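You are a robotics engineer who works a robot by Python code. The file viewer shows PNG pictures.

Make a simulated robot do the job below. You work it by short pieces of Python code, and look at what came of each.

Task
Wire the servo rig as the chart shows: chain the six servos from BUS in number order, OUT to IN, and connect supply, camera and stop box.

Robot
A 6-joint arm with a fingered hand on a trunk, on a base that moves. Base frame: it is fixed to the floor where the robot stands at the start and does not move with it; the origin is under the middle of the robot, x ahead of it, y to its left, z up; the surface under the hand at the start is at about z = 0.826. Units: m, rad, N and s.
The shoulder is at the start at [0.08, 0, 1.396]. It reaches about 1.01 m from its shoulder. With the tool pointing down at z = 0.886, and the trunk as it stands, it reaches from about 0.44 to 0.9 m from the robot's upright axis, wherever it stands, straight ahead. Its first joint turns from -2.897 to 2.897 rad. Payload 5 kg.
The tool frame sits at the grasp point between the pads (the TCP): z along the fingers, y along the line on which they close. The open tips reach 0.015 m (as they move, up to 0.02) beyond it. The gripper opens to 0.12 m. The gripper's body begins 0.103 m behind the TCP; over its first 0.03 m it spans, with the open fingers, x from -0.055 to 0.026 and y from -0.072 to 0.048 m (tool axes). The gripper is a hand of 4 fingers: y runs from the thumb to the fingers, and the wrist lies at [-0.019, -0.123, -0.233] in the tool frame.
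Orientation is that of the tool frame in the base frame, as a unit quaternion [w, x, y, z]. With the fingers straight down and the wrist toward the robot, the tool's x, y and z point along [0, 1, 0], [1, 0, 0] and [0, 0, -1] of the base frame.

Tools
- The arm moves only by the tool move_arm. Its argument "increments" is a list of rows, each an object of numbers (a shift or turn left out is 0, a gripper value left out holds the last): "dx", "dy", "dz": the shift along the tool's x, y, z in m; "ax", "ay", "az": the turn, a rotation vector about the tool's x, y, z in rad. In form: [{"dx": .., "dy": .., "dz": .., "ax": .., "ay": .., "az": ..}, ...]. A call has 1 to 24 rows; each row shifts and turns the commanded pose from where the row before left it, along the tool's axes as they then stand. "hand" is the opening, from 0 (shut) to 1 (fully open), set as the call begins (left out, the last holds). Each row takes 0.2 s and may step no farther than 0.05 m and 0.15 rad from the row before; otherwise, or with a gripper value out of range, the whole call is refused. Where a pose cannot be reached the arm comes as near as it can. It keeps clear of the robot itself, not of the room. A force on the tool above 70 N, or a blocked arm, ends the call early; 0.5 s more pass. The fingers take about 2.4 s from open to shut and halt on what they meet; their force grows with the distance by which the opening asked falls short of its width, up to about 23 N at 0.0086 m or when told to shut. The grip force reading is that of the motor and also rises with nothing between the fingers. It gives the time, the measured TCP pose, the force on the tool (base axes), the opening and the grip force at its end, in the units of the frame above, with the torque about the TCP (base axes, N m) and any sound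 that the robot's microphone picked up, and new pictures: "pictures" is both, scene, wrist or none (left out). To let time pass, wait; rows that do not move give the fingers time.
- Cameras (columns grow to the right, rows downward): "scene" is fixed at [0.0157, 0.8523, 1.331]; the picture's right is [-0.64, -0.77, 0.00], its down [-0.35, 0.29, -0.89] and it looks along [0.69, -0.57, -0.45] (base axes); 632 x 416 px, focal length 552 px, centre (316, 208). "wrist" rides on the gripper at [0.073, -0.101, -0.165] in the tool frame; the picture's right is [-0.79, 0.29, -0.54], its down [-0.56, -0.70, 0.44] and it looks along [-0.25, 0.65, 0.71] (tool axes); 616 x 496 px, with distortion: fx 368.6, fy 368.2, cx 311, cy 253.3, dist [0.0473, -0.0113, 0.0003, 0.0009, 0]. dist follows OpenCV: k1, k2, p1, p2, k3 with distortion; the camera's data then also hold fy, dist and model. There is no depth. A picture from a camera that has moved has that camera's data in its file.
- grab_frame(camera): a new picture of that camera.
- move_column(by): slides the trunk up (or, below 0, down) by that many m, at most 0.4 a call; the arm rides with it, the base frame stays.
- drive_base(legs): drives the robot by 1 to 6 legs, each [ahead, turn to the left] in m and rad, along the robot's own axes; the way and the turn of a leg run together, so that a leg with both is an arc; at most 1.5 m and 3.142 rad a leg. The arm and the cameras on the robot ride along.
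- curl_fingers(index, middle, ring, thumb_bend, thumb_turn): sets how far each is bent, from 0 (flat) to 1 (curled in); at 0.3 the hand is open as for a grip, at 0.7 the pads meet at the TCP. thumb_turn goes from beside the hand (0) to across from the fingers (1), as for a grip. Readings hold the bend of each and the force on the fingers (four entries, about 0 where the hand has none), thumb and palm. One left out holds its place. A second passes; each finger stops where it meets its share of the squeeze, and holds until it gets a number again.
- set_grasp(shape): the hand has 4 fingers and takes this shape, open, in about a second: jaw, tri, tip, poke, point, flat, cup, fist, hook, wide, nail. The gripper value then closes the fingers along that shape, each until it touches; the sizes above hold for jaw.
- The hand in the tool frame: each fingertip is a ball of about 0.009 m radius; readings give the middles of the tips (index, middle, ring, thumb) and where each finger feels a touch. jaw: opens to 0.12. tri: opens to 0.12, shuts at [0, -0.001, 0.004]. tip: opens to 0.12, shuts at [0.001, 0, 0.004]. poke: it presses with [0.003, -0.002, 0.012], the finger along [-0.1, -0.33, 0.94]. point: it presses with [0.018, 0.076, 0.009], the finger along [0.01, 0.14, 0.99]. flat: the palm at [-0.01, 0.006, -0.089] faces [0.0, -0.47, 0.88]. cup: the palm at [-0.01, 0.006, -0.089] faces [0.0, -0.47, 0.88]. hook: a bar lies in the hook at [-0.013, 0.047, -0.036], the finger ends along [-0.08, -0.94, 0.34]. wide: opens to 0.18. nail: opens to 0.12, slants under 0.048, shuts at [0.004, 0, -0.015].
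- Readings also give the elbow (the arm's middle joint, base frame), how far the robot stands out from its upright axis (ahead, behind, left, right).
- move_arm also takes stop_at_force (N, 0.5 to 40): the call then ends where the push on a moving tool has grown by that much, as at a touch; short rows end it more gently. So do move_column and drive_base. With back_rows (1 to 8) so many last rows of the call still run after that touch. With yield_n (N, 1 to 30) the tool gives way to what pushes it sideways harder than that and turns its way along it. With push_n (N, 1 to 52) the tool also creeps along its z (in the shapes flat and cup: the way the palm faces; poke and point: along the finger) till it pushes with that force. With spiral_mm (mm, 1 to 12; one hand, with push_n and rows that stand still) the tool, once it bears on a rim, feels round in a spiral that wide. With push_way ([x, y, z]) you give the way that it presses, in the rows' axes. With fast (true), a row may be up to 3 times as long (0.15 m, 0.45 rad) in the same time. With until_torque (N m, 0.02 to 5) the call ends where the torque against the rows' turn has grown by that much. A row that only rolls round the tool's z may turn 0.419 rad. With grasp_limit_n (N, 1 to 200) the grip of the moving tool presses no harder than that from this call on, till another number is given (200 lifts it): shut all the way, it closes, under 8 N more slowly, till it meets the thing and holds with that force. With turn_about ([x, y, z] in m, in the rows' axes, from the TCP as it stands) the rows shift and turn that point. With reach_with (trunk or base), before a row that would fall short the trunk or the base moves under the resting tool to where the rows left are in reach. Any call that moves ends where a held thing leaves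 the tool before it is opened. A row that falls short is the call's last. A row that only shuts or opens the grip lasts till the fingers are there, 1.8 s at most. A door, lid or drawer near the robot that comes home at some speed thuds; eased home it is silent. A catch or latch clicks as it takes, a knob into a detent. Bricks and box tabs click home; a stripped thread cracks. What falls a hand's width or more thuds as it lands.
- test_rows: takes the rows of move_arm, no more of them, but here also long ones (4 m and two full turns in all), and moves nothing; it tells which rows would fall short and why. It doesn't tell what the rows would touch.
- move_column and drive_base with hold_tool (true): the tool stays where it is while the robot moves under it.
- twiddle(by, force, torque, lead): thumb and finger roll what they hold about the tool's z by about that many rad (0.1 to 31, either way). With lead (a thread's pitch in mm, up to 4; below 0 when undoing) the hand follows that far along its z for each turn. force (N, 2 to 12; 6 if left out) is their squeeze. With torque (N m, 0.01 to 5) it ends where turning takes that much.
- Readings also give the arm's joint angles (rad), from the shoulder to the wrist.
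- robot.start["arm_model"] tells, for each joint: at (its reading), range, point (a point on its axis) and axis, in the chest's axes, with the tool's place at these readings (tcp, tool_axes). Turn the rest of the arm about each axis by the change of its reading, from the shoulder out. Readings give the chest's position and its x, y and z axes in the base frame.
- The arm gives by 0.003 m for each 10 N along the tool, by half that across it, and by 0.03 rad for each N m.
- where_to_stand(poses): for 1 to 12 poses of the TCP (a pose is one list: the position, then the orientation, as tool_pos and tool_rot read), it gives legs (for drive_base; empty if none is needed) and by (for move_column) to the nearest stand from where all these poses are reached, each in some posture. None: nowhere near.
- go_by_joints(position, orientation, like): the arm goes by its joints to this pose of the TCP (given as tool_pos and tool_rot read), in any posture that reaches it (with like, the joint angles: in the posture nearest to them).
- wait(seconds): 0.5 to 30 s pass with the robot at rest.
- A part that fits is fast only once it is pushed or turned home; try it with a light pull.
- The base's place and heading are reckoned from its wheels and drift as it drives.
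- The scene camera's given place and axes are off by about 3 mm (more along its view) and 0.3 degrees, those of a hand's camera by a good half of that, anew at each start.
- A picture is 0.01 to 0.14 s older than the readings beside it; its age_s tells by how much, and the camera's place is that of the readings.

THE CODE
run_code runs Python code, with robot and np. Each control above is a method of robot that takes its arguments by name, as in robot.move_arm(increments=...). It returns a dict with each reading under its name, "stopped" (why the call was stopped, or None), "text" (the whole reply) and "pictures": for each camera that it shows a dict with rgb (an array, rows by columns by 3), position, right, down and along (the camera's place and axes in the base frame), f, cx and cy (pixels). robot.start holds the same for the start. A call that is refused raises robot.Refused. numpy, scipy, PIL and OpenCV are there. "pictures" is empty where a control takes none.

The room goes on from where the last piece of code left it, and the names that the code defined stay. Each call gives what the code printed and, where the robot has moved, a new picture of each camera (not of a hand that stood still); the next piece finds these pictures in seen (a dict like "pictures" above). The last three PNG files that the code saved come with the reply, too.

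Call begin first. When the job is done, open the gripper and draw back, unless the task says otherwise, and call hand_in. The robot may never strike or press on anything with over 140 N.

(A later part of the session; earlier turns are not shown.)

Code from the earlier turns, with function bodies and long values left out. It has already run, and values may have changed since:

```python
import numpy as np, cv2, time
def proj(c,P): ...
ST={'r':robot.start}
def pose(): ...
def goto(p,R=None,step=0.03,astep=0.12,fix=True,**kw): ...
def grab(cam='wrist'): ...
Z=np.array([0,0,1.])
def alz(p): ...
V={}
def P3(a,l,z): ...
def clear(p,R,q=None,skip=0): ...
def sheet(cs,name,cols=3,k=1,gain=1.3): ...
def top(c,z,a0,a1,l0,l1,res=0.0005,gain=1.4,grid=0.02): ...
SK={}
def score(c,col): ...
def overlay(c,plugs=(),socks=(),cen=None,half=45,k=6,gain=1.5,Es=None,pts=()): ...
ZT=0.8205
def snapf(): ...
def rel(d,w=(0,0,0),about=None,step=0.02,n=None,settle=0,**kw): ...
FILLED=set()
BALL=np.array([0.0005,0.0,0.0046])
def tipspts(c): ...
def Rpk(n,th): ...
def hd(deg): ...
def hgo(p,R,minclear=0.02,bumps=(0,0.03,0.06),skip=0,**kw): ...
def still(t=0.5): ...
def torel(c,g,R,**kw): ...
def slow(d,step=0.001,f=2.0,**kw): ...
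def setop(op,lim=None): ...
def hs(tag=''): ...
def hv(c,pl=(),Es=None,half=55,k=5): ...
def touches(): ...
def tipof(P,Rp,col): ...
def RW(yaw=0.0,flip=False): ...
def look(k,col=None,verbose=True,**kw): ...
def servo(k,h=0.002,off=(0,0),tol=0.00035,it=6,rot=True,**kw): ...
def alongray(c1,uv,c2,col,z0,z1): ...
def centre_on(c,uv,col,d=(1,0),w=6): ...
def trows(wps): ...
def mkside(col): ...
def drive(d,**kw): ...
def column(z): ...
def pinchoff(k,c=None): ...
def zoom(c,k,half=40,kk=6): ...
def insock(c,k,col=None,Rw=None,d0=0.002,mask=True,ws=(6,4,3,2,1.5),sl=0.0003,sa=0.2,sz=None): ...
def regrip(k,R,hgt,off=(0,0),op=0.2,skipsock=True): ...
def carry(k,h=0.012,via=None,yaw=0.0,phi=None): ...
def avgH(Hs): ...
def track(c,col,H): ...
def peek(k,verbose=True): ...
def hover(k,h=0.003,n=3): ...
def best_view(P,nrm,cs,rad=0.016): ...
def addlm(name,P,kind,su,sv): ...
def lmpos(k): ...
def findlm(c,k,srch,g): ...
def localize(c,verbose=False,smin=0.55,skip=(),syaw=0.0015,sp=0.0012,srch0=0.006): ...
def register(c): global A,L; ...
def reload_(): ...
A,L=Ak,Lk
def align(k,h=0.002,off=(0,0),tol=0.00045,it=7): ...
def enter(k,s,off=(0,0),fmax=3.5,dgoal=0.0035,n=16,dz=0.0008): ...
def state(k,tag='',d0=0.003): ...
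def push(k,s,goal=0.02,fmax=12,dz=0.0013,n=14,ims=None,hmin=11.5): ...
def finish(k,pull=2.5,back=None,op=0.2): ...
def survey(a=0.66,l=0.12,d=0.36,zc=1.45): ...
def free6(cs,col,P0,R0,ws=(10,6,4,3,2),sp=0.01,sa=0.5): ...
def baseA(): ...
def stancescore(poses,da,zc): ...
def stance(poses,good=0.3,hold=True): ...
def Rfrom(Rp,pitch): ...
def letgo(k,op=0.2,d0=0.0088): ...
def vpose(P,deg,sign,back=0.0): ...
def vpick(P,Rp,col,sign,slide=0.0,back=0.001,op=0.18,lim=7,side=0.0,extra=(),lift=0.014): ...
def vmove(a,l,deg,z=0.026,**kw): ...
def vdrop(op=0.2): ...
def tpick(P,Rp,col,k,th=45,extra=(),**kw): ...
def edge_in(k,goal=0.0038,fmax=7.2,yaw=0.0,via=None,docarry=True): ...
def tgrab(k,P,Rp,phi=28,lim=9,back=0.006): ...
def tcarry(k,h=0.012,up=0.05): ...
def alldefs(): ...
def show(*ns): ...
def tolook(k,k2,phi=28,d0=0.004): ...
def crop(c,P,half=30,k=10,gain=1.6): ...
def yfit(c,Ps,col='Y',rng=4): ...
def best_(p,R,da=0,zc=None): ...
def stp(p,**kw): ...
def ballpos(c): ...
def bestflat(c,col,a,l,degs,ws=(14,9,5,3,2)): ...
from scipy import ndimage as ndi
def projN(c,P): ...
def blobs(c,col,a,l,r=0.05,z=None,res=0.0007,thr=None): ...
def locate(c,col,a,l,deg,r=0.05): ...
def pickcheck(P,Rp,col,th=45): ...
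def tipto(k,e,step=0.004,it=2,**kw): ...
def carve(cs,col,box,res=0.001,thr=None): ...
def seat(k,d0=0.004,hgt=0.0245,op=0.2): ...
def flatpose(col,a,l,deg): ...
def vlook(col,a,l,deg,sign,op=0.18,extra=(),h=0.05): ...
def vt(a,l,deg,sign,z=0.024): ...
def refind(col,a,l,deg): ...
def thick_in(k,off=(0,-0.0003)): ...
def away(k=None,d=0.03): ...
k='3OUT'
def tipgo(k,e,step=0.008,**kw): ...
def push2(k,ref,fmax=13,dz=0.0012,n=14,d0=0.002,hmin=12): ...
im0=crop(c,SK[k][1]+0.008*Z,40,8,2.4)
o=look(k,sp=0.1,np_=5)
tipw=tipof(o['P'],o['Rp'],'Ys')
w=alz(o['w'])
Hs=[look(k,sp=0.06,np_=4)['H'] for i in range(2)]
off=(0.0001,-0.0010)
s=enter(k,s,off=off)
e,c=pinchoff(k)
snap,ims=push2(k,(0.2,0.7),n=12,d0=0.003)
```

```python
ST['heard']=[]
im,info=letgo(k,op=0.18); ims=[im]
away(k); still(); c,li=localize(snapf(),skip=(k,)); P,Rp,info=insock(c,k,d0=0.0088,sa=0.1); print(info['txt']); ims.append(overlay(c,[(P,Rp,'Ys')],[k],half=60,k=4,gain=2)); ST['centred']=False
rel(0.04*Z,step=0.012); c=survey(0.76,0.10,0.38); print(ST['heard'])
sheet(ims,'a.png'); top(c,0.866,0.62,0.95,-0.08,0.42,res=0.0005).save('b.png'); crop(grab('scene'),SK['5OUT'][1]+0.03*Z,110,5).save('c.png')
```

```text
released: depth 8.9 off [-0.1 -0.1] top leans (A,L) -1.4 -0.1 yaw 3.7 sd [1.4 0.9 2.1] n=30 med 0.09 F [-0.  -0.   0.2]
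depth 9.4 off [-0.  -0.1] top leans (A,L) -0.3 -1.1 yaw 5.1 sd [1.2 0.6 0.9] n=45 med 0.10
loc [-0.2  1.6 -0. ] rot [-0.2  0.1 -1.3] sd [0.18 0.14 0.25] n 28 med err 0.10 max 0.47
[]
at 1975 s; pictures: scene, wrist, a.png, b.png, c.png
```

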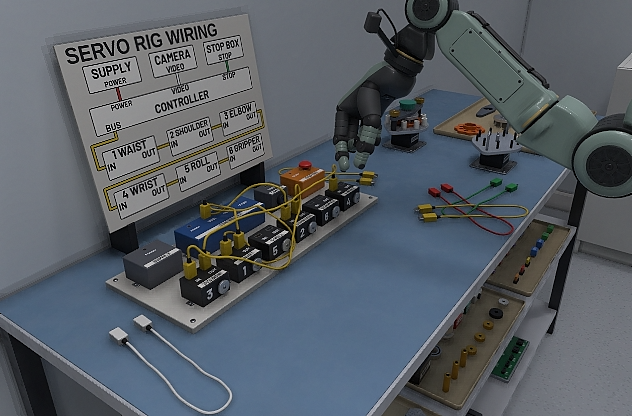

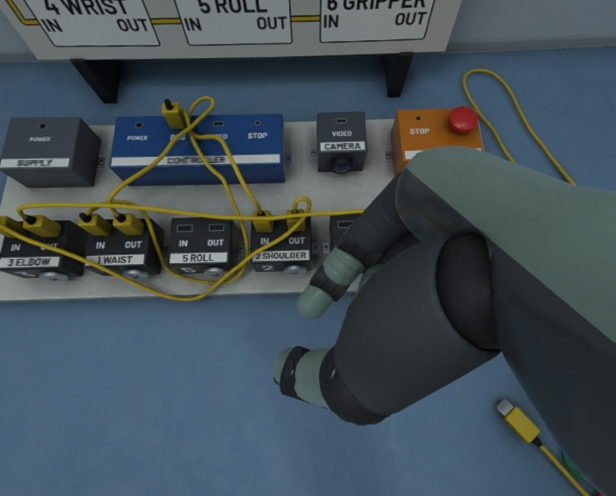

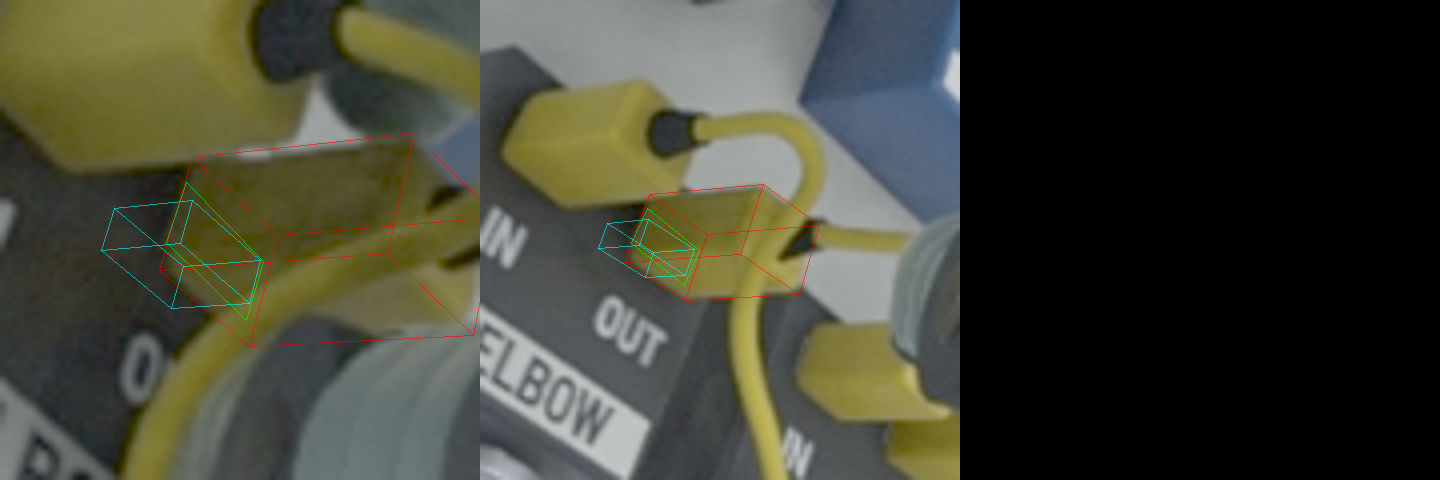

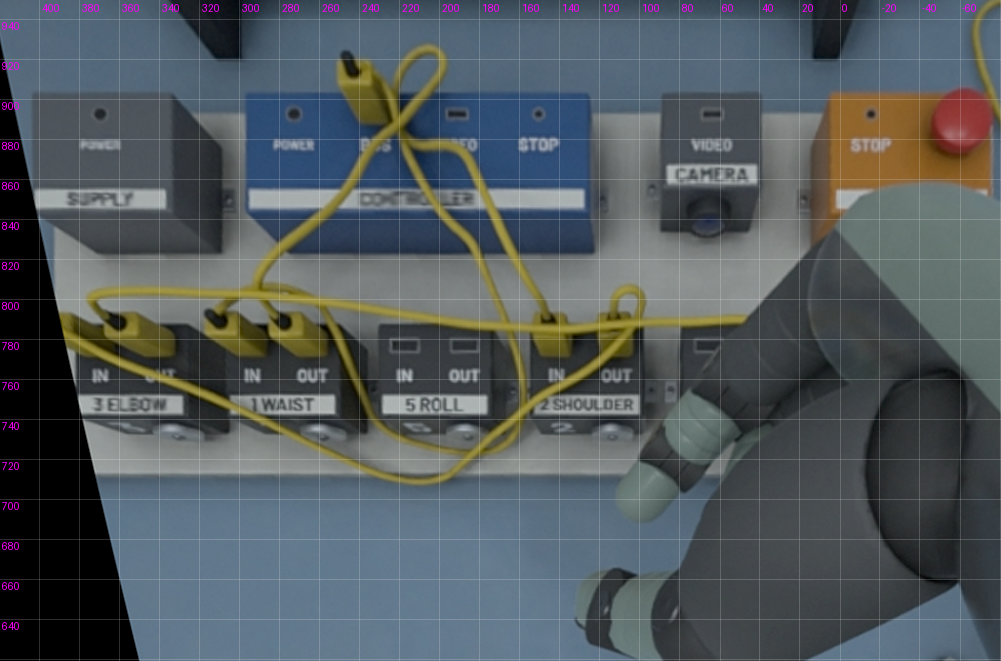

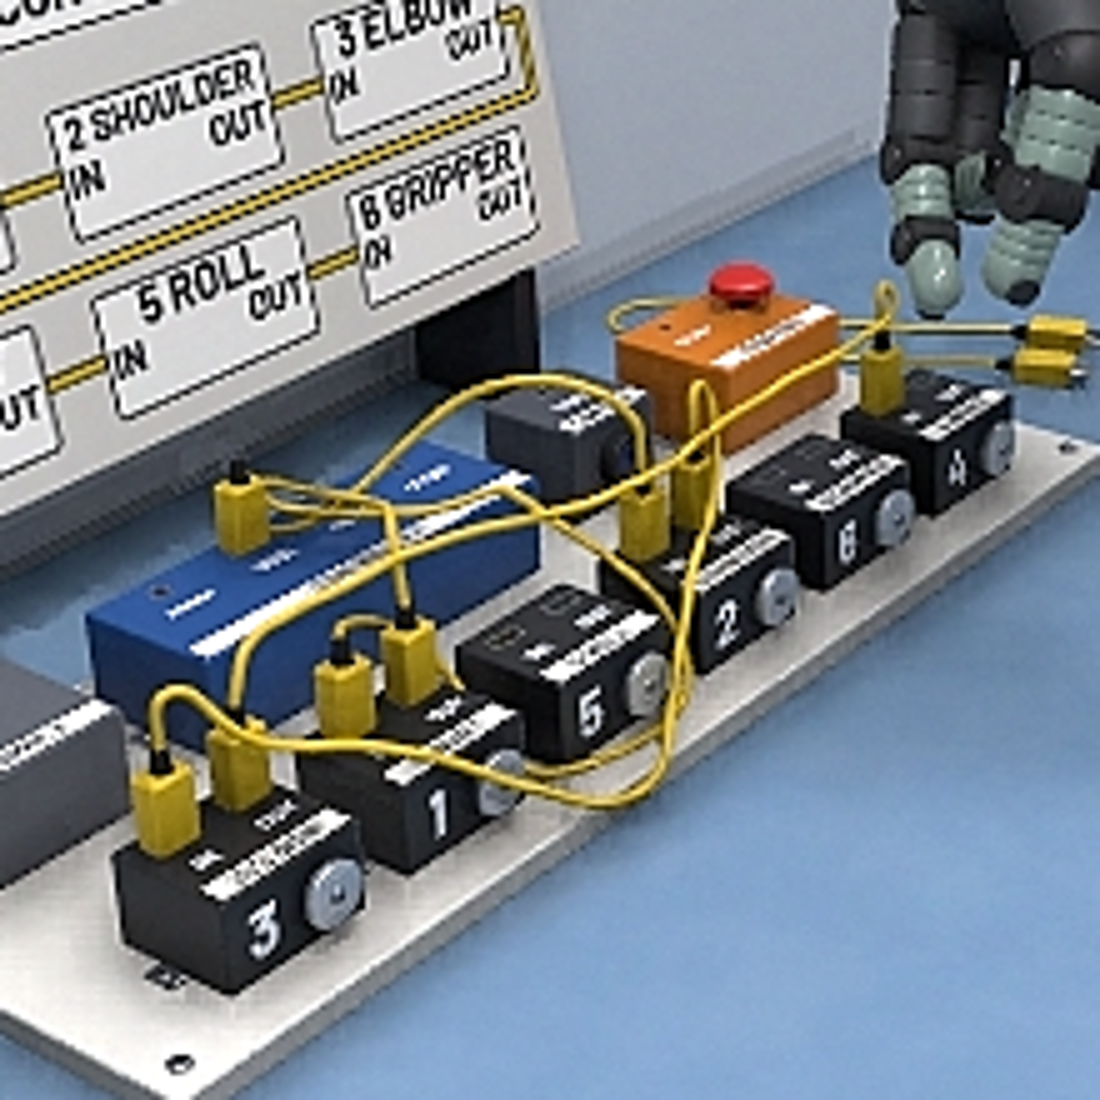

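```python
def regscene():
    s2=grab('scene'); Ps=np.array([SK[kk][1]+P3(x,y,z) for kk in FILLED if kk in ('1IN','1OUT','2IN','2OUT','3IN','3OUT','4IN','BUS') for x in np.linspace(-.0059,.0059,3) for y in np.linspace(-.0077,.0077,4) for z in np.linspace(0,.025,6)])
    b=yfit(s2,Ps,rng=7); S=dict(s2); S['cx']=s2['cx']+b[1]; S['cy']=s2['cy']+b[2]; return S,b
S2,b=regscene(); print(b)
c1=V['mid']; p,R=pose(); rel(-0.12*L+0.0*A,step=0.02); still(); c2,li=localize(snapf())
def trace(cs,S,box,axis=1,step=0.02,col='Y',thr=25):
    g,v=carve(cs,col,box,thr=thr,res=0.001); g=g[v>0.9]; P=g[:,:1]*A+g[:,1:2]*L+g[:,2:]*Z
    uv=projN(S,P); w=ndi.map_coordinates(score(S,col),[uv[:,1],uv[:,0]],order=1); g=g[w>30]
    for l in np.arange(box[axis][0]+0.005,box[axis][1],step):
        q=g[np.abs(g[:,axis]-l)<0.0006]
        if len(q):
            from scipy.cluster.hierarchy import fclusterdata
            lab=fclusterdata(q,0.003,'distance') if len(q)>1 else np.array([1])
            print('%.3f'%l,[(q[lab==i].mean(0).round(3).tolist(),int((lab==i).sum())) for i in set(lab) if (lab==i).sum()>1])
trace([c2],S2,[(0.75,0.80),(-0.03,0.34),(0.885,0.95)])
```

```text
(np.float32(44.47517), np.float64(2.0), np.float64(-6.5))
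-0.005 [([0.773, -0.005, 0.887], 74), ([0.772, -0.005, 0.913], 5), ([0.775, -0.005, 0.901], 97)]
0.015 [([0.763, 0.015, 0.924], 8), ([0.776, 0.015, 0.897], 53)]
0.035 [([0.775, 0.035, 0.898], 109)]
0.055 [([0.773, 0.055, 0.905], 202)]
0.075 [([0.772, 0.075, 0.906], 186), ([0.758, 0.075, 0.939], 18)]
0.095 [([0.764, 0.095, 0.912], 745), ([0.764, 0.095, 0.94], 180)]
0.115 [([0.752, 0.115, 0.906], 11), ([0.753, 0.115, 0.945], 52), ([0.767, 0.115, 0.91], 666)]
0.135 [([0.766, 0.135, 0.916], 858), ([0.752, 0.135, 0.886], 2)]
0.155 [([0.795, 0.155, 0.93], 38), ([0.757, 0.155, 0.94], 69), ([0.773, 0.155, 0.895], 178), ([0.788, 0.155, 0.888], 20)]
0.175 [([0.76, 0.175, 0.938], 20), ([0.773, 0.175, 0.901], 26), ([0.779, 0.175, 0.885], 5)]
0.195 [([0.775, 0.195, 0.902], 41)]
0.215 [([0.776, 0.215, 0.909], 18), ([0.763, 0.215, 0.917], 112)]
at 1977 s; pictures: scene, wrist
```

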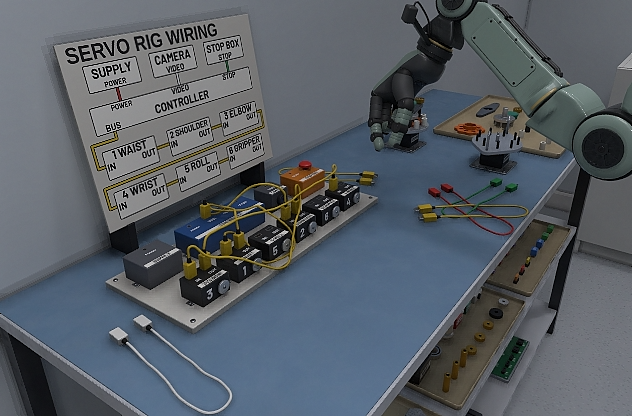

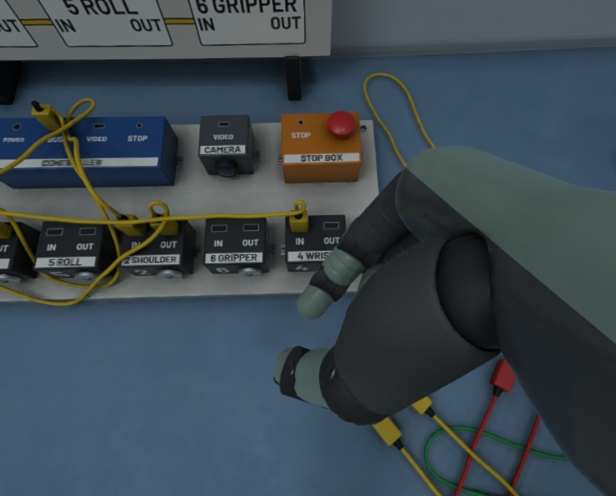

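```python
ST['heard']=[]; R=RT(10); setop(0.17)
B=P3(0.776,0.062,0.886); print(best_(B-R@BALL,R))
hgo(B-R@BALL+0.07*Z,R); still(); register(snapf()); goto(B-R@BALL,R,step=0.008,stop_at_force=2); F0=still(); ims=[]; print(alz(F0))
for i in range(6):
    rel(-0.010*A,step=0.003); F=still(1.0); print(i,alz(F).round(2),ST['heard'])
    if i%2==1: ims.append(crop(grab('scene'),SK['6IN'][1]+0.03*Z,50,5))
    if np.linalg.norm(F)>1.6 or ST['heard']: break
ims.append(crop(grab('scene'),SK['6IN'][1]+0.03*Z,50,5)); sheet(ims,'a.png')
```

```text
0.76
loc [ 0.8  0.7 -0.9] rot [-1.2  0.9  1.5] sd [0.09 0.08 0.09] n 30 med err 0.09 max 0.34
[0.0249 0.128  0.21  ]
0 [ 0.22  0.01 -0.41] []
1 [ 0.21 -0.07  0.17] []
2 [ 0.02 -0.03 -0.12] []
3 [ 0.28 -0.12 -0.07] []
4 [ 0.45 -0.15  0.26] []
5 [ 0.62 -0.07  0.  ] []
at 1997 s; pictures: scene, wrist, a.png
```

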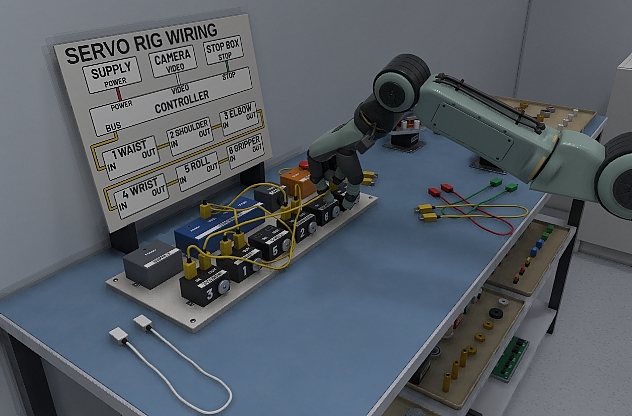

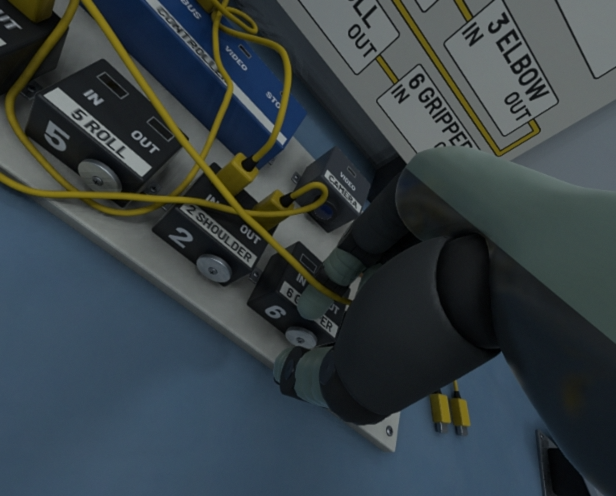

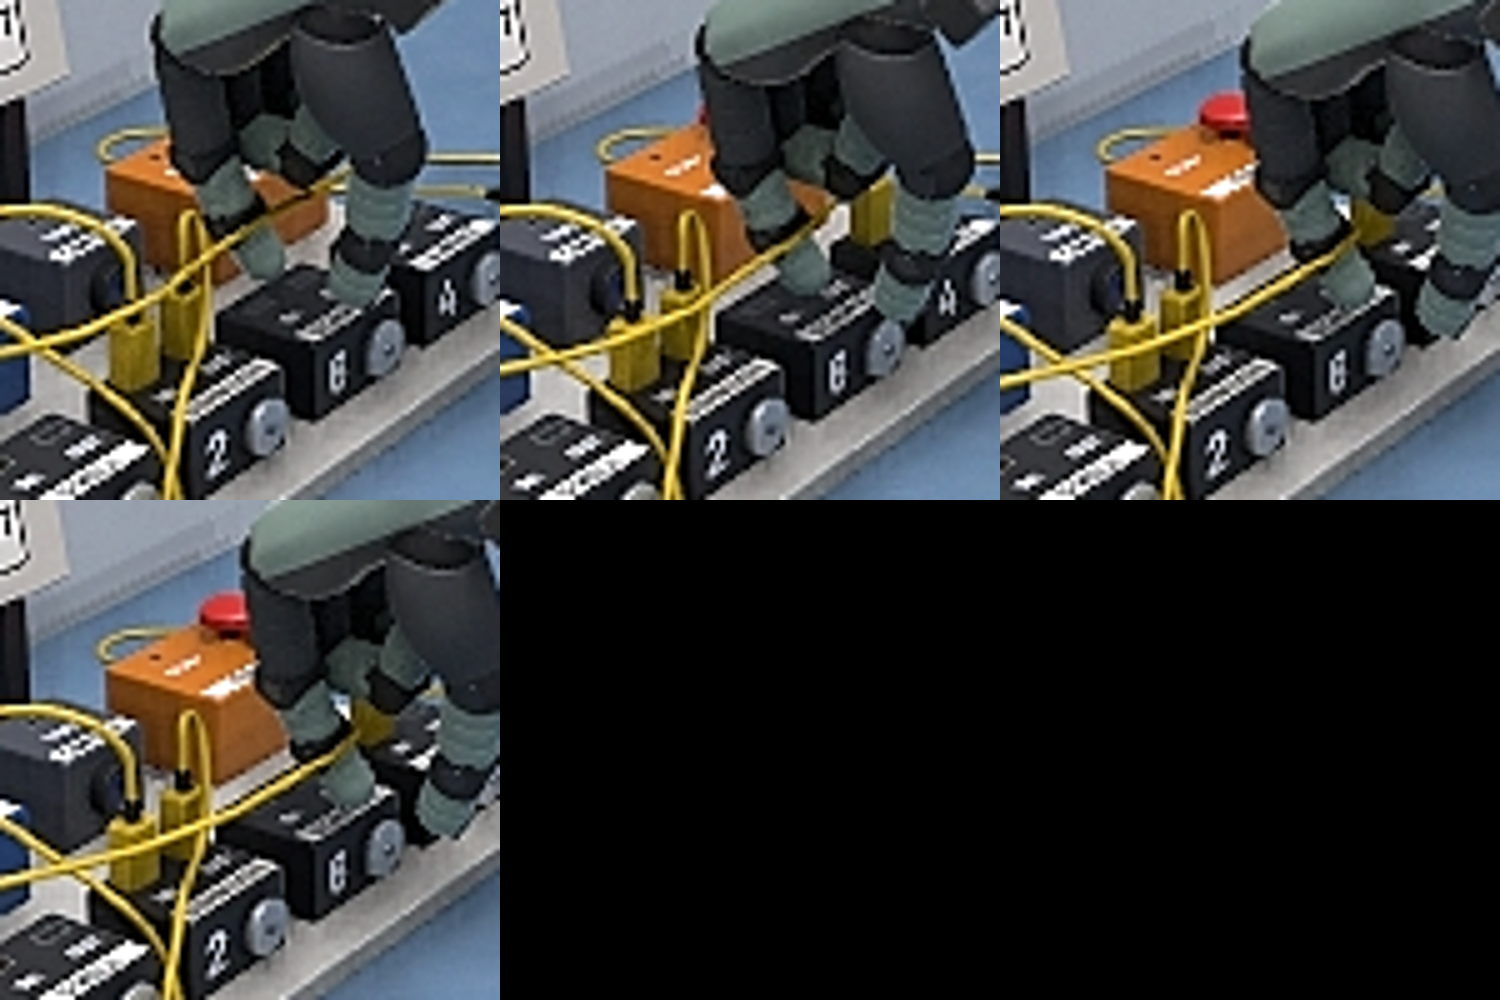

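```python
for i in range(4):
    rel(-0.005*A,step=0.002); F=still(1.0); print(i,alz(F).round(2),ST['heard'])
    if np.linalg.norm(F)>1.5 or ST['heard']: break
still(2.0); ims=[crop(grab('scene'),SK['2OUT'][1]+0.03*Z,90,4)]
rel(0.04*A,step=0.005); rel(0.07*Z,step=0.01); still(); ims.append(crop(grab('scene'),SK['2OUT'][1]+0.03*Z,90,4)); sheet(ims,'a.png')
c2=survey(0.76,-0.02,0.38); S2,b=regscene(); trace([c2],S2,[(0.73,0.80),(-0.03,0.24),(0.875,0.93)]); print(ST['heard'])
```

```text
0 [ 0.65 -0.16  0.24] []
1 [ 1.08 -0.06  0.15] []
2 [0.85 0.22 0.05] []
3 [1.27 0.1  0.  ] []
  >> heard: pop
loc [-0.3 -1.4 -0.4] rot [ 0.1 -0.3  1.2] sd [0.18 0.15 0.26] n 25 med err 0.08 max 0.56
-0.005 [([0.77, -0.005, 0.884], 47), ([0.78, -0.005, 0.88], 96), ([0.776, -0.005, 0.898], 3), ([0.759, -0.005, 0.913], 16), ([0.775, -0.005, 0.912], 35)]
0.095 [([0.736, 0.095, 0.926], 25), ([0.788, 0.095, 0.917], 394)]
0.115 [([0.744, 0.115, 0.923], 29), ([0.775, 0.115, 0.896], 590), ([0.792, 0.115, 0.924], 128)]
0.135 [([0.787, 0.135, 0.927], 55), ([0.779, 0.135, 0.883], 129), ([0.787, 0.135, 0.902], 97), ([0.75, 0.135, 0.921], 42), ([0.759, 0.135, 0.889], 86), ([0.764, 0.135, 0.919], 86), ([0.773, 0.135, 0.913], 14)]
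0.155 [([0.786, 0.155, 0.927], 37), ([0.758, 0.155, 0.927], 28), ([0.75, 0.155, 0.9], 132), ([0.749, 0.155, 0.878], 34), ([0.773, 0.155, 0.884], 219), ([0.772, 0.155, 0.907], 14)]
0.175 [([0.796, 0.175, 0.885], 43), ([0.764, 0.175, 0.878], 30), ([0.738, 0.175, 0.879], 30), ([0.748, 0.175, 0.903], 81), ([0.756, 0.175, 0.924], 43)]
0.195 [([0.745, 0.195, 0.898], 114)]
0.215 [([0.79, 0.215, 0.914], 8), ([0.752, 0.215, 0.911], 10)]
['heard: pop']
at 2016 s; pictures: scene, wrist
```

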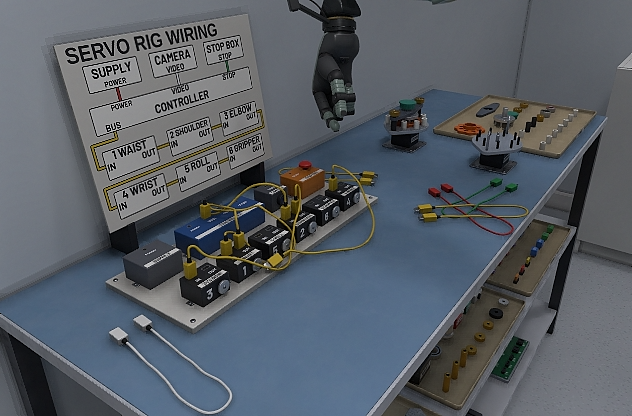

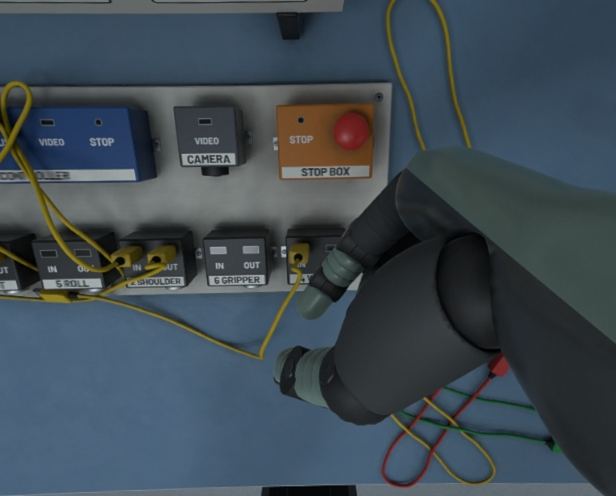

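```python
FILLED.discard('3OUT')
c1=survey(0.74,0.14,0.34)
def checkall(c,keys=None):
    for kk in sorted(keys or FILLED):
        u=proj(c,SK[kk][1])
        if not (15<u[0]<600 and 15<u[1]<480): continue
        try:
            P,Rp,info=insock(c,kk,col=COL.get(kk,'Y'),Rw=RW(),d0=0.009,sa=0.1); print(kk,info['txt'])
        except Exception as e: print(kk,'fit failed',e)
COL={}
ST['centred']=False; checkall(c1)
top(c1,0.85,0.60,0.86,-0.06,0.40,res=0.0004).save('b.png'); crop(grab('scene'),P3(0.73,0.2,0.86),80,6).save('a.png')
```

```text
loc [ 0.4  1.1 -0.4] rot [-1.  -0.1 -2.1] sd [0.12 0.11 0.17] n 32 med err 0.09 max 0.26
1IN depth 9.1 off [ 0.1 -0. ] top leans (A,L) -0.0 -0.8 yaw -2.0 sd [1.1 0.8 1.1] n=40 med 0.04
1OUT depth 9.1 off [ 0.1 -0.1] top leans (A,L) 0.3 1.5 yaw 0.4 sd [1.1 0.6 1.2] n=43 med 0.06
2IN depth 8.8 off [-0.1 -0.1] top leans (A,L) -0.5 1.4 yaw -3.4 sd [0.5 0.9 1.4] n=38 med 0.13
2OUT depth 9.6 off [0.  0.1] top leans (A,L) -0.0 0.1 yaw 0.7 sd [0.8 1.5 2.2] n=27 med 0.13
3IN depth 9.2 off [ 0.1 -0. ] top leans (A,L) -0.6 2.6 yaw -2.7 sd [2.4 0.8 1.1] n=36 med 0.10
4IN depth 9.0 off [0. 0.] top leans (A,L) 0.0 -0.0 yaw 0.0 sd [5.7 5.7 5.7] n=0 med 0.00
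BUS depth 8.3 off [ 0.1 -0.2] top leans (A,L) -0.9 -1.5 yaw -0.1 sd [0.7 1.  1.7] n=40 med 0.05
at 2019 s; pictures: scene, wrist, b.png, a.png
```

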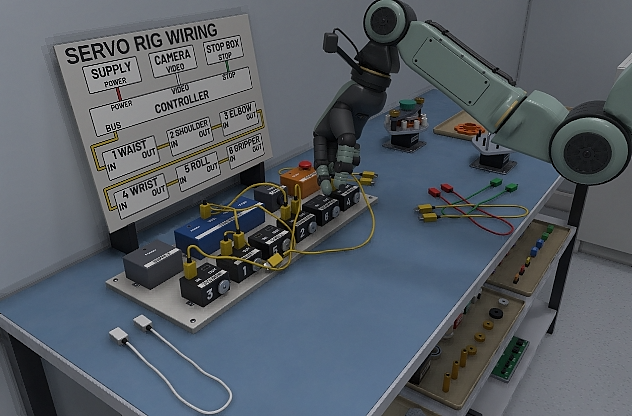

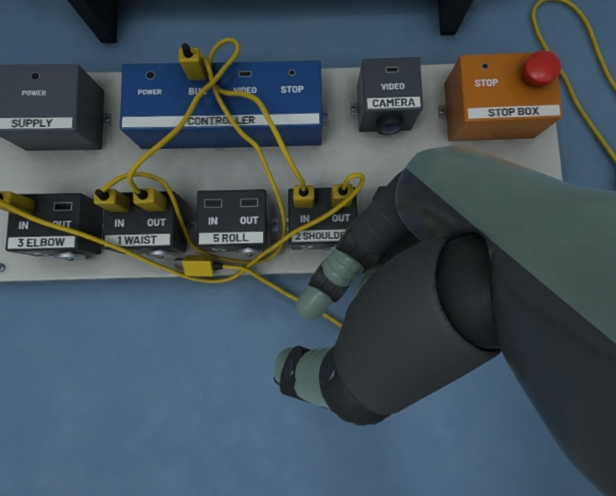

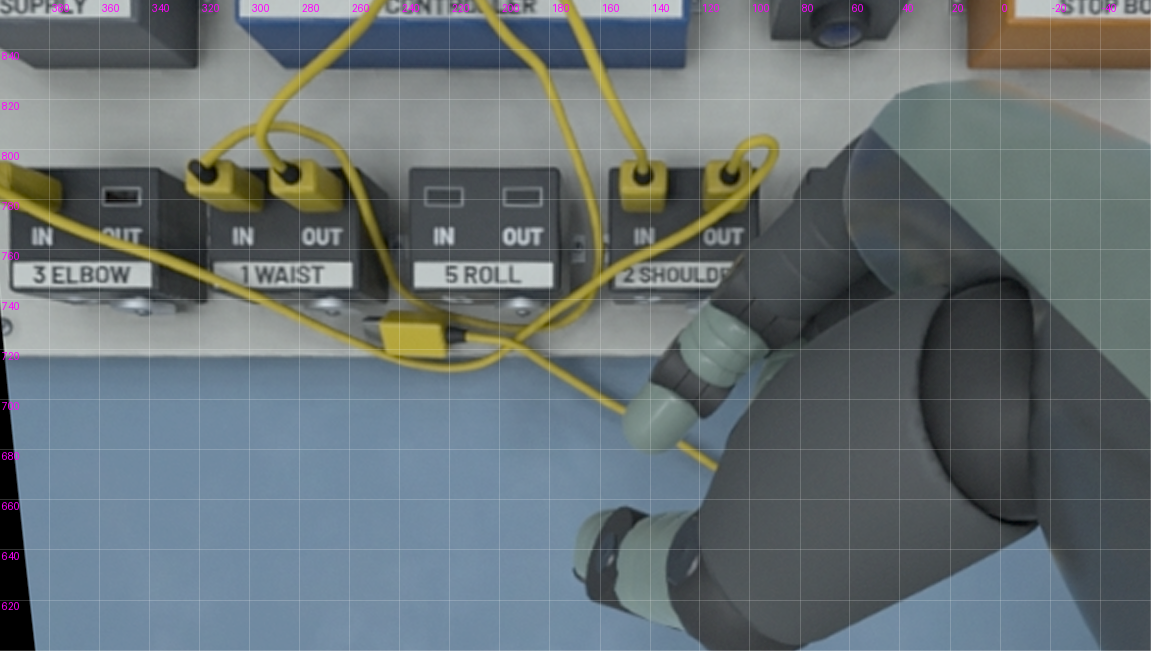

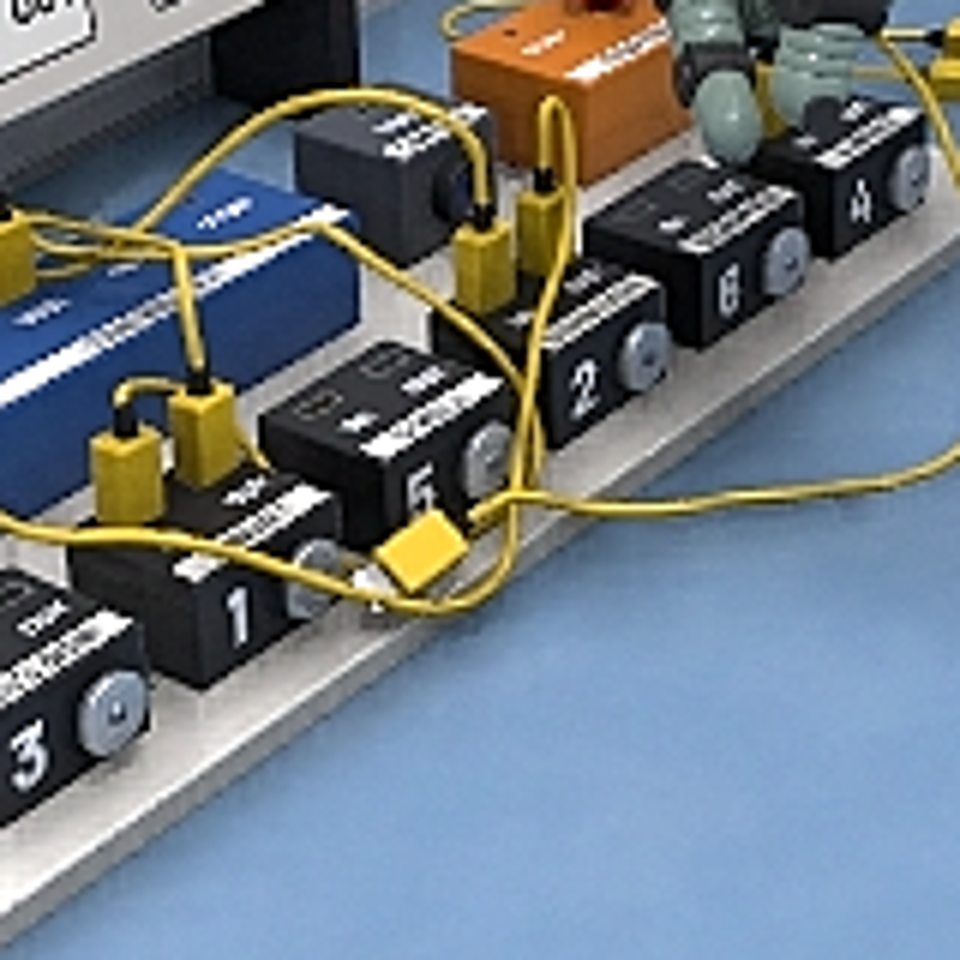

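```python
show('alongray','centre_on','torel','hv','setop')
R=Rpk(hd(62),0); hgo(P3(0.685,0.13,0.915),R); still(); c2,li=localize(snapf()); S2,b=regscene(); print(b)
trace([c2,c1],S2,[(0.66,0.735),(0.11,0.215),(0.822,0.89)],step=0.01)
```

```text
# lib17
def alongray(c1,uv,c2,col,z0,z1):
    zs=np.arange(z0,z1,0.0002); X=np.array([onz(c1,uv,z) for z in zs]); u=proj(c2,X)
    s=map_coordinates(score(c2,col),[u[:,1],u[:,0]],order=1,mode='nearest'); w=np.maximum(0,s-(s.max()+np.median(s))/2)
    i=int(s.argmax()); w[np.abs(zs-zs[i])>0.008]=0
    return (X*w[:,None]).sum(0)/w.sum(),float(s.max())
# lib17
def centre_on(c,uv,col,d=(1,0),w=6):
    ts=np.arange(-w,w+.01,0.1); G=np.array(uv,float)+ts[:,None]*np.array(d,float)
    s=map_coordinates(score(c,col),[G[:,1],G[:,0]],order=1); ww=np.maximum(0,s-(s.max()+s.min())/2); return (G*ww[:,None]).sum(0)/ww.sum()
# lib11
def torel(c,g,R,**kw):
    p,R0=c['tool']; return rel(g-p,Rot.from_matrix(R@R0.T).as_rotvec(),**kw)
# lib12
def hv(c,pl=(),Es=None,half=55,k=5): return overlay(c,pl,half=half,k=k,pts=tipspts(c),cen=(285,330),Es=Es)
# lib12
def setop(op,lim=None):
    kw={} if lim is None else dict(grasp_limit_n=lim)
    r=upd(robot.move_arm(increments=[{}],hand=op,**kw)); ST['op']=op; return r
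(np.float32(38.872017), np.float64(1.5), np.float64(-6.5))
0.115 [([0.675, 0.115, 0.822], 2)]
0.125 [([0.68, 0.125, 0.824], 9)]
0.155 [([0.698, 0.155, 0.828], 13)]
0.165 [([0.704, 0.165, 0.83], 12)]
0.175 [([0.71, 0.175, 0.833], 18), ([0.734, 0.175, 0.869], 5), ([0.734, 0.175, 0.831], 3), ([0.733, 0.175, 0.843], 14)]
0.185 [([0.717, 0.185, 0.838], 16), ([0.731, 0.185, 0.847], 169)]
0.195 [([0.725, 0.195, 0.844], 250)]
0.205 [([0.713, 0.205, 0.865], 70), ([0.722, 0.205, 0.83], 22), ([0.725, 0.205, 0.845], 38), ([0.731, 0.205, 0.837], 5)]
at 2021 s; pictures: scene, wrist
```

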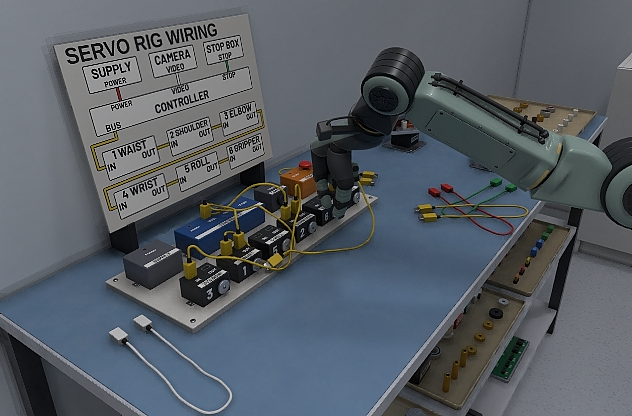

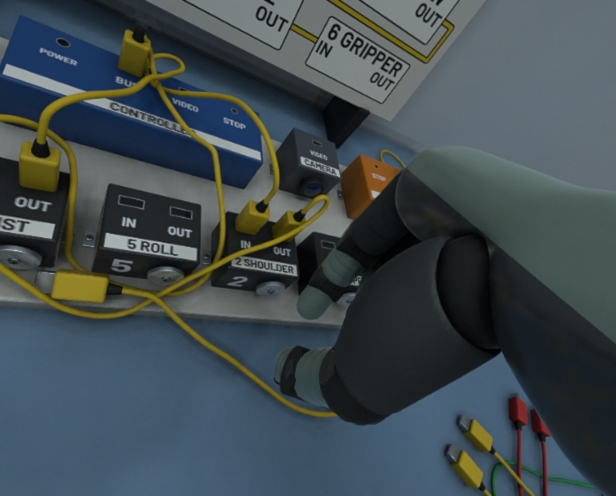

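```python
R=Rpk(hd(54),np.radians(45)); n=hd(54); B=P3(0.7005,0.1595,0.8303); g=B-R@BALL
print([clear(g,R,None,s_) for s_ in (2,4,6)],best_(g,R))
setop(0.085); hgo(g-0.02*n+0.05*Z,R,minclear=0.01); goto(g-0.008*n+0.014*Z,R,step=0.008,stop_at_force=3); still(); c3,li=localize(snapf())
g_,v=carve([c1,c2,c3],'Y',[(0.67,0.72),(0.13,0.185),(0.82,0.85)],thr=25,res=0.0006); q=g_[v>1.2]
for l in np.arange(0.135,0.185,0.005):
    qq=q[np.abs(q[:,1]-l)<0.0004]
    if len(qq): print('%.3f'%l,qq.mean(0).round(4),len(qq))
print(alz(c3['tool'][0]+c3['tool'][1]@BALL))
overlay(c3,[],half=70,k=5,pts=list(tipspts(c3))+[B],cen=(285,330)).save('a.png')
```

```text
[(0.006805960429878587, (3, 5)), (0.006805960429878587, (3, 5)), (0.03051894295625958, (0, 6))] 0.21
0.165 [0.7041 0.1652 0.8324] 47
0.170 [0.7072 0.1702 0.833 ] 50
0.175 [0.7102 0.175  0.8346] 56
0.180 [0.7135 0.1801 0.8366] 116
[0.6965 0.1519 0.8432]
at 2027 s; pictures: scene, wrist, a.png
```

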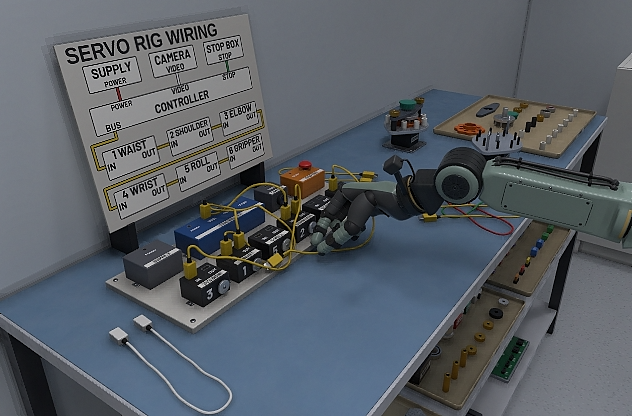

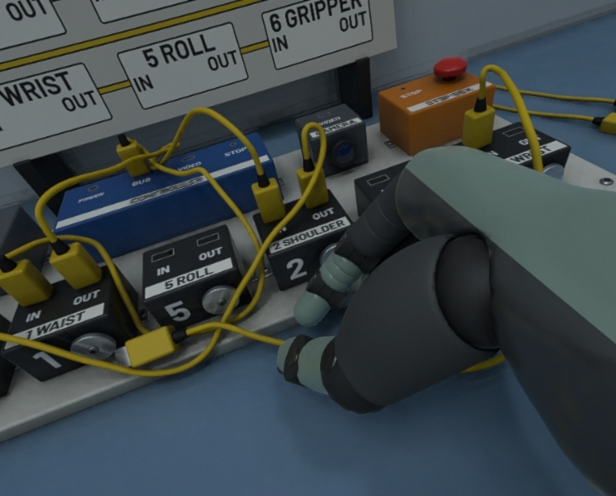

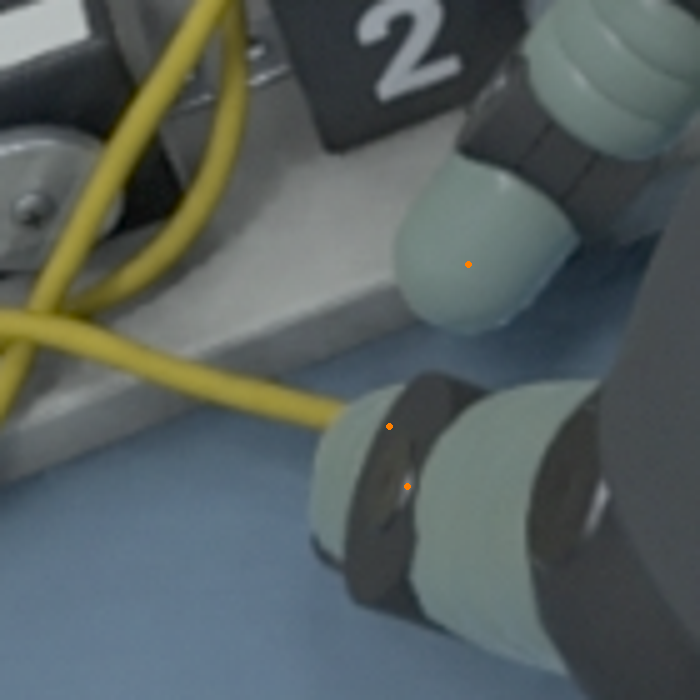

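```python
ST['heard']=[]; B=P3(0.7022,0.1622,0.8318); r=torel(c3,B-R@BALL,R,settle=1,step=0.004,stop_at_force=2.5); c,li=localize(snapf()); print(alz(c['tool'][0]+c['tool'][1]@BALL),r['stopped'])
ims=[hv(c,half=80,k=3)]
setop(0,7); still(1.5); hs('shut'); rel(0.012*Z-0.004*L,step=0.003); ims.append(hv(snapf(),half=160,k=2)); hs('up')
rel(0.025*Z-0.01*L,step=0.004); ims.append(hv(snapf(),half=160,k=2)); sheet(ims,'a.png'); print(ST['heard'])
```

```text
STOPPED: stopped in row 6: the force on the tool changed by as much as was asked; th
[0.7004 0.1617 0.8342] stopped in row 6: the force on the tool changed by as much as was asked; the commanded pose now lies on the row's line, as far along as the tool got
shut z 0.8378 F [ 0.4 -0.3 -0.3] ff [0.1, 0.0, 0.0, 0.0] w 0.0 tips [0.0046, 0.0038, 0.0058] [-0.0009, -0.006, 0.0038] []
up z 0.8487 F [-0.3  0.4 -0.2] ff [0.0, 0.0, 0.1, 0.1] w 0.0 tips [0.0035, 0.0054, 0.0053] [-0.0008, -0.0052, 0.0023] []
[]
at 2036 s; pictures: scene, wrist, a.png
```

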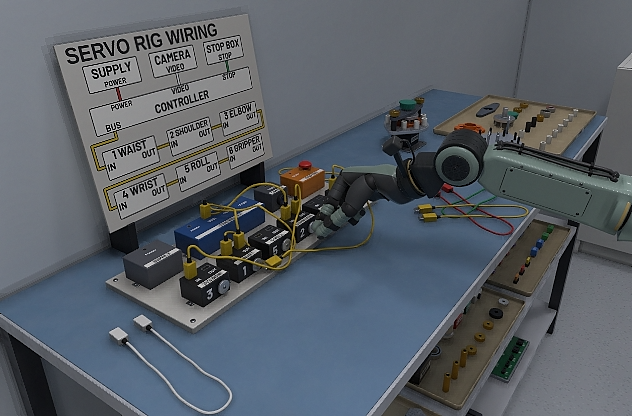

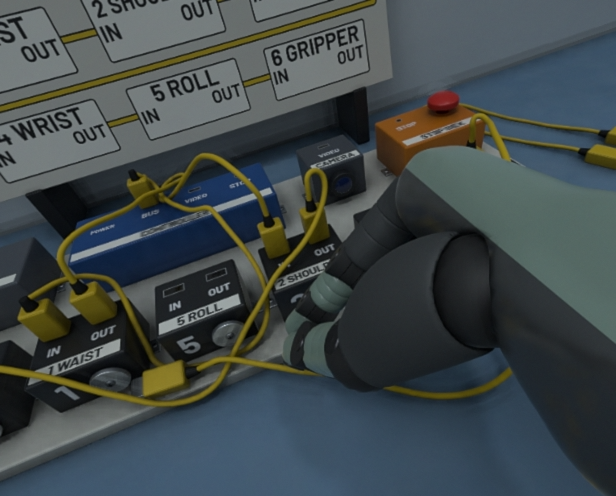

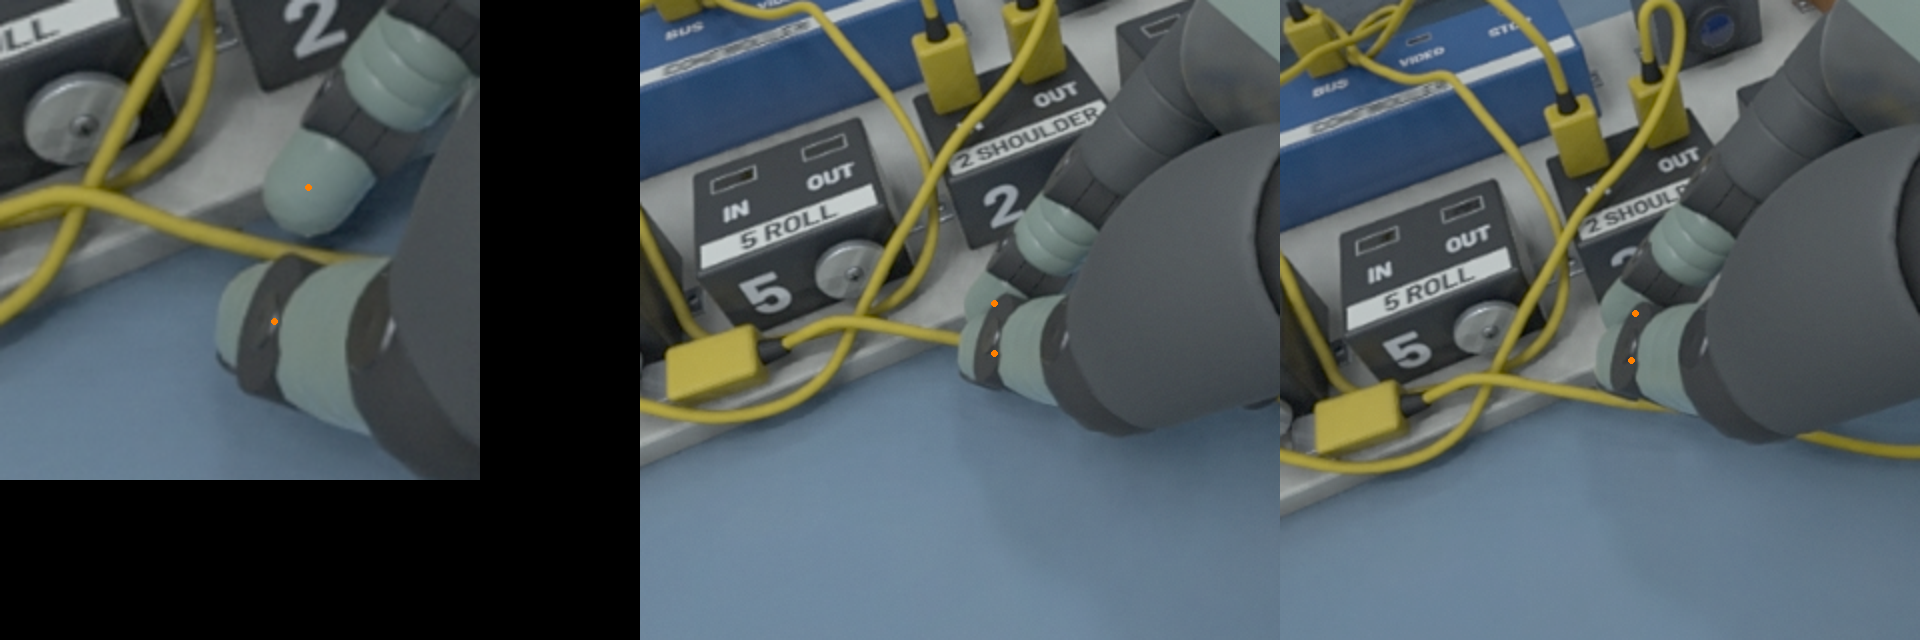

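```python
rel(0.02*Z-0.02*A,step=0.008); setop(0.09); R=Rpk(hd(62),np.radians(10)); B=P3(0.680,0.123,ZT+0.009)
hgo(B-R@BALL+0.035*Z-0.03*hd(62),R,minclear=0.01); still(); c,li=localize(snapf())
top(c,ZT+0.002,0.62,0.76,0.04,0.26,res=0.00025,grid=0.01).save('a.png')
```

```text
at 2048 s; pictures: scene, wrist, a.png
```

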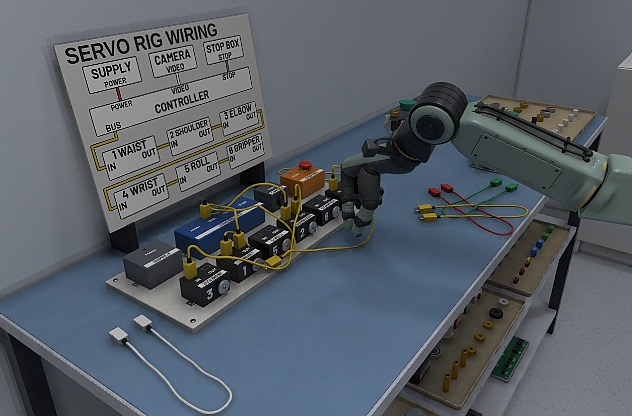

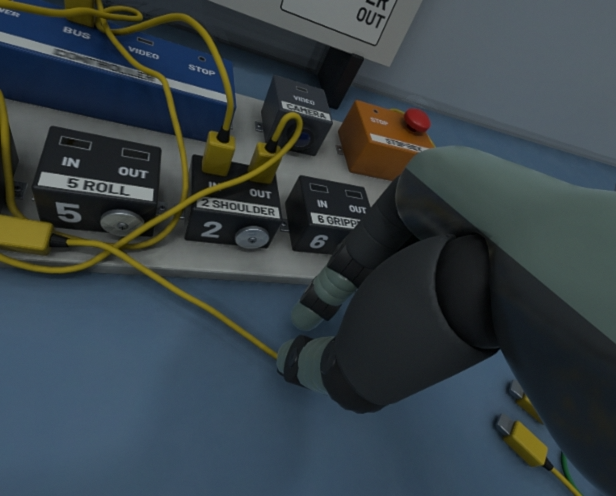

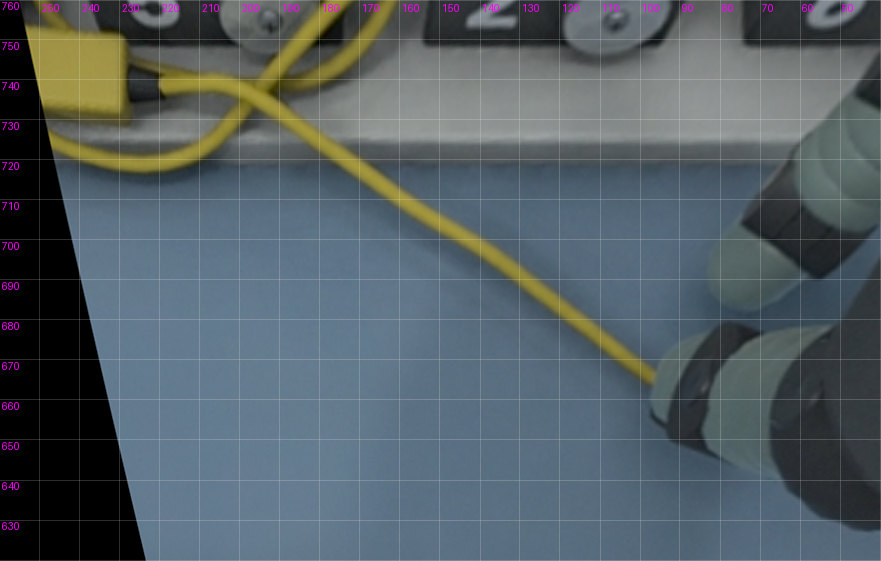

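```python
ST['heard']=[]; R=Rpk(hd(55),np.radians(5)); B=P3(0.6855,0.123,ZT+0.009)
torel(c,B-R@BALL+0.012*Z,R,settle=1,stop_at_force=3); c=snapf(); ims=[hv(c,half=80,k=3)]
torel(c,B-R@BALL+0.005*Z,R,settle=1,stop_at_force=3); slow(-0.008*Z,0.001,1.2); hs('down')
setop(0,5); still(1.0); hs('shut'); ims.append(hv(snapf(),half=80,k=3))
rel(P3(-0.02,0.002,0),step=0.004,stop_at_force=5); hs('slid'); ims.append(hv(snapf(),half=160,k=2))
sheet(ims,'a.png'); print(ST['heard'])
```

```text
STOPPED: stopped in row 7: the force on the tool changed by as much as was asked; th
down z 0.8366 F [-0.1 -0.2  1.1] ff [1.0, 0.0, 0.0, 0.1] w 0.0089 tips [0.002, 0.0152, 0.0058] [0.0005, -0.0157, 0.0043] ['touch: [[0.0048, 0.0189, 0.0156], -, -, -]']
shut z 0.8366 F [0.4 0.3 2.5] ff [0.0, 0.0, 0.0, 2.2] w 0.0 tips [0.0033, 0.006, 0.0052] [-0.0004, -0.0085, 0.0045] ['touch: [-, -, -, [0.0044, -0.0151, 0.0157]]']
slid z 0.8349 F [ 1.1 -0.5  3.7] ff [0.0, 0.1, 0.0, 3.2] w 0.0 tips [0.0033, 0.006, 0.0052] [-0.0004, -0.0085, 0.0045] ['touch: [-, -, -, [0.0043, -0.0144, 0.0163]]']
[]
at 2061 s; pictures: scene, wrist, a.png
```

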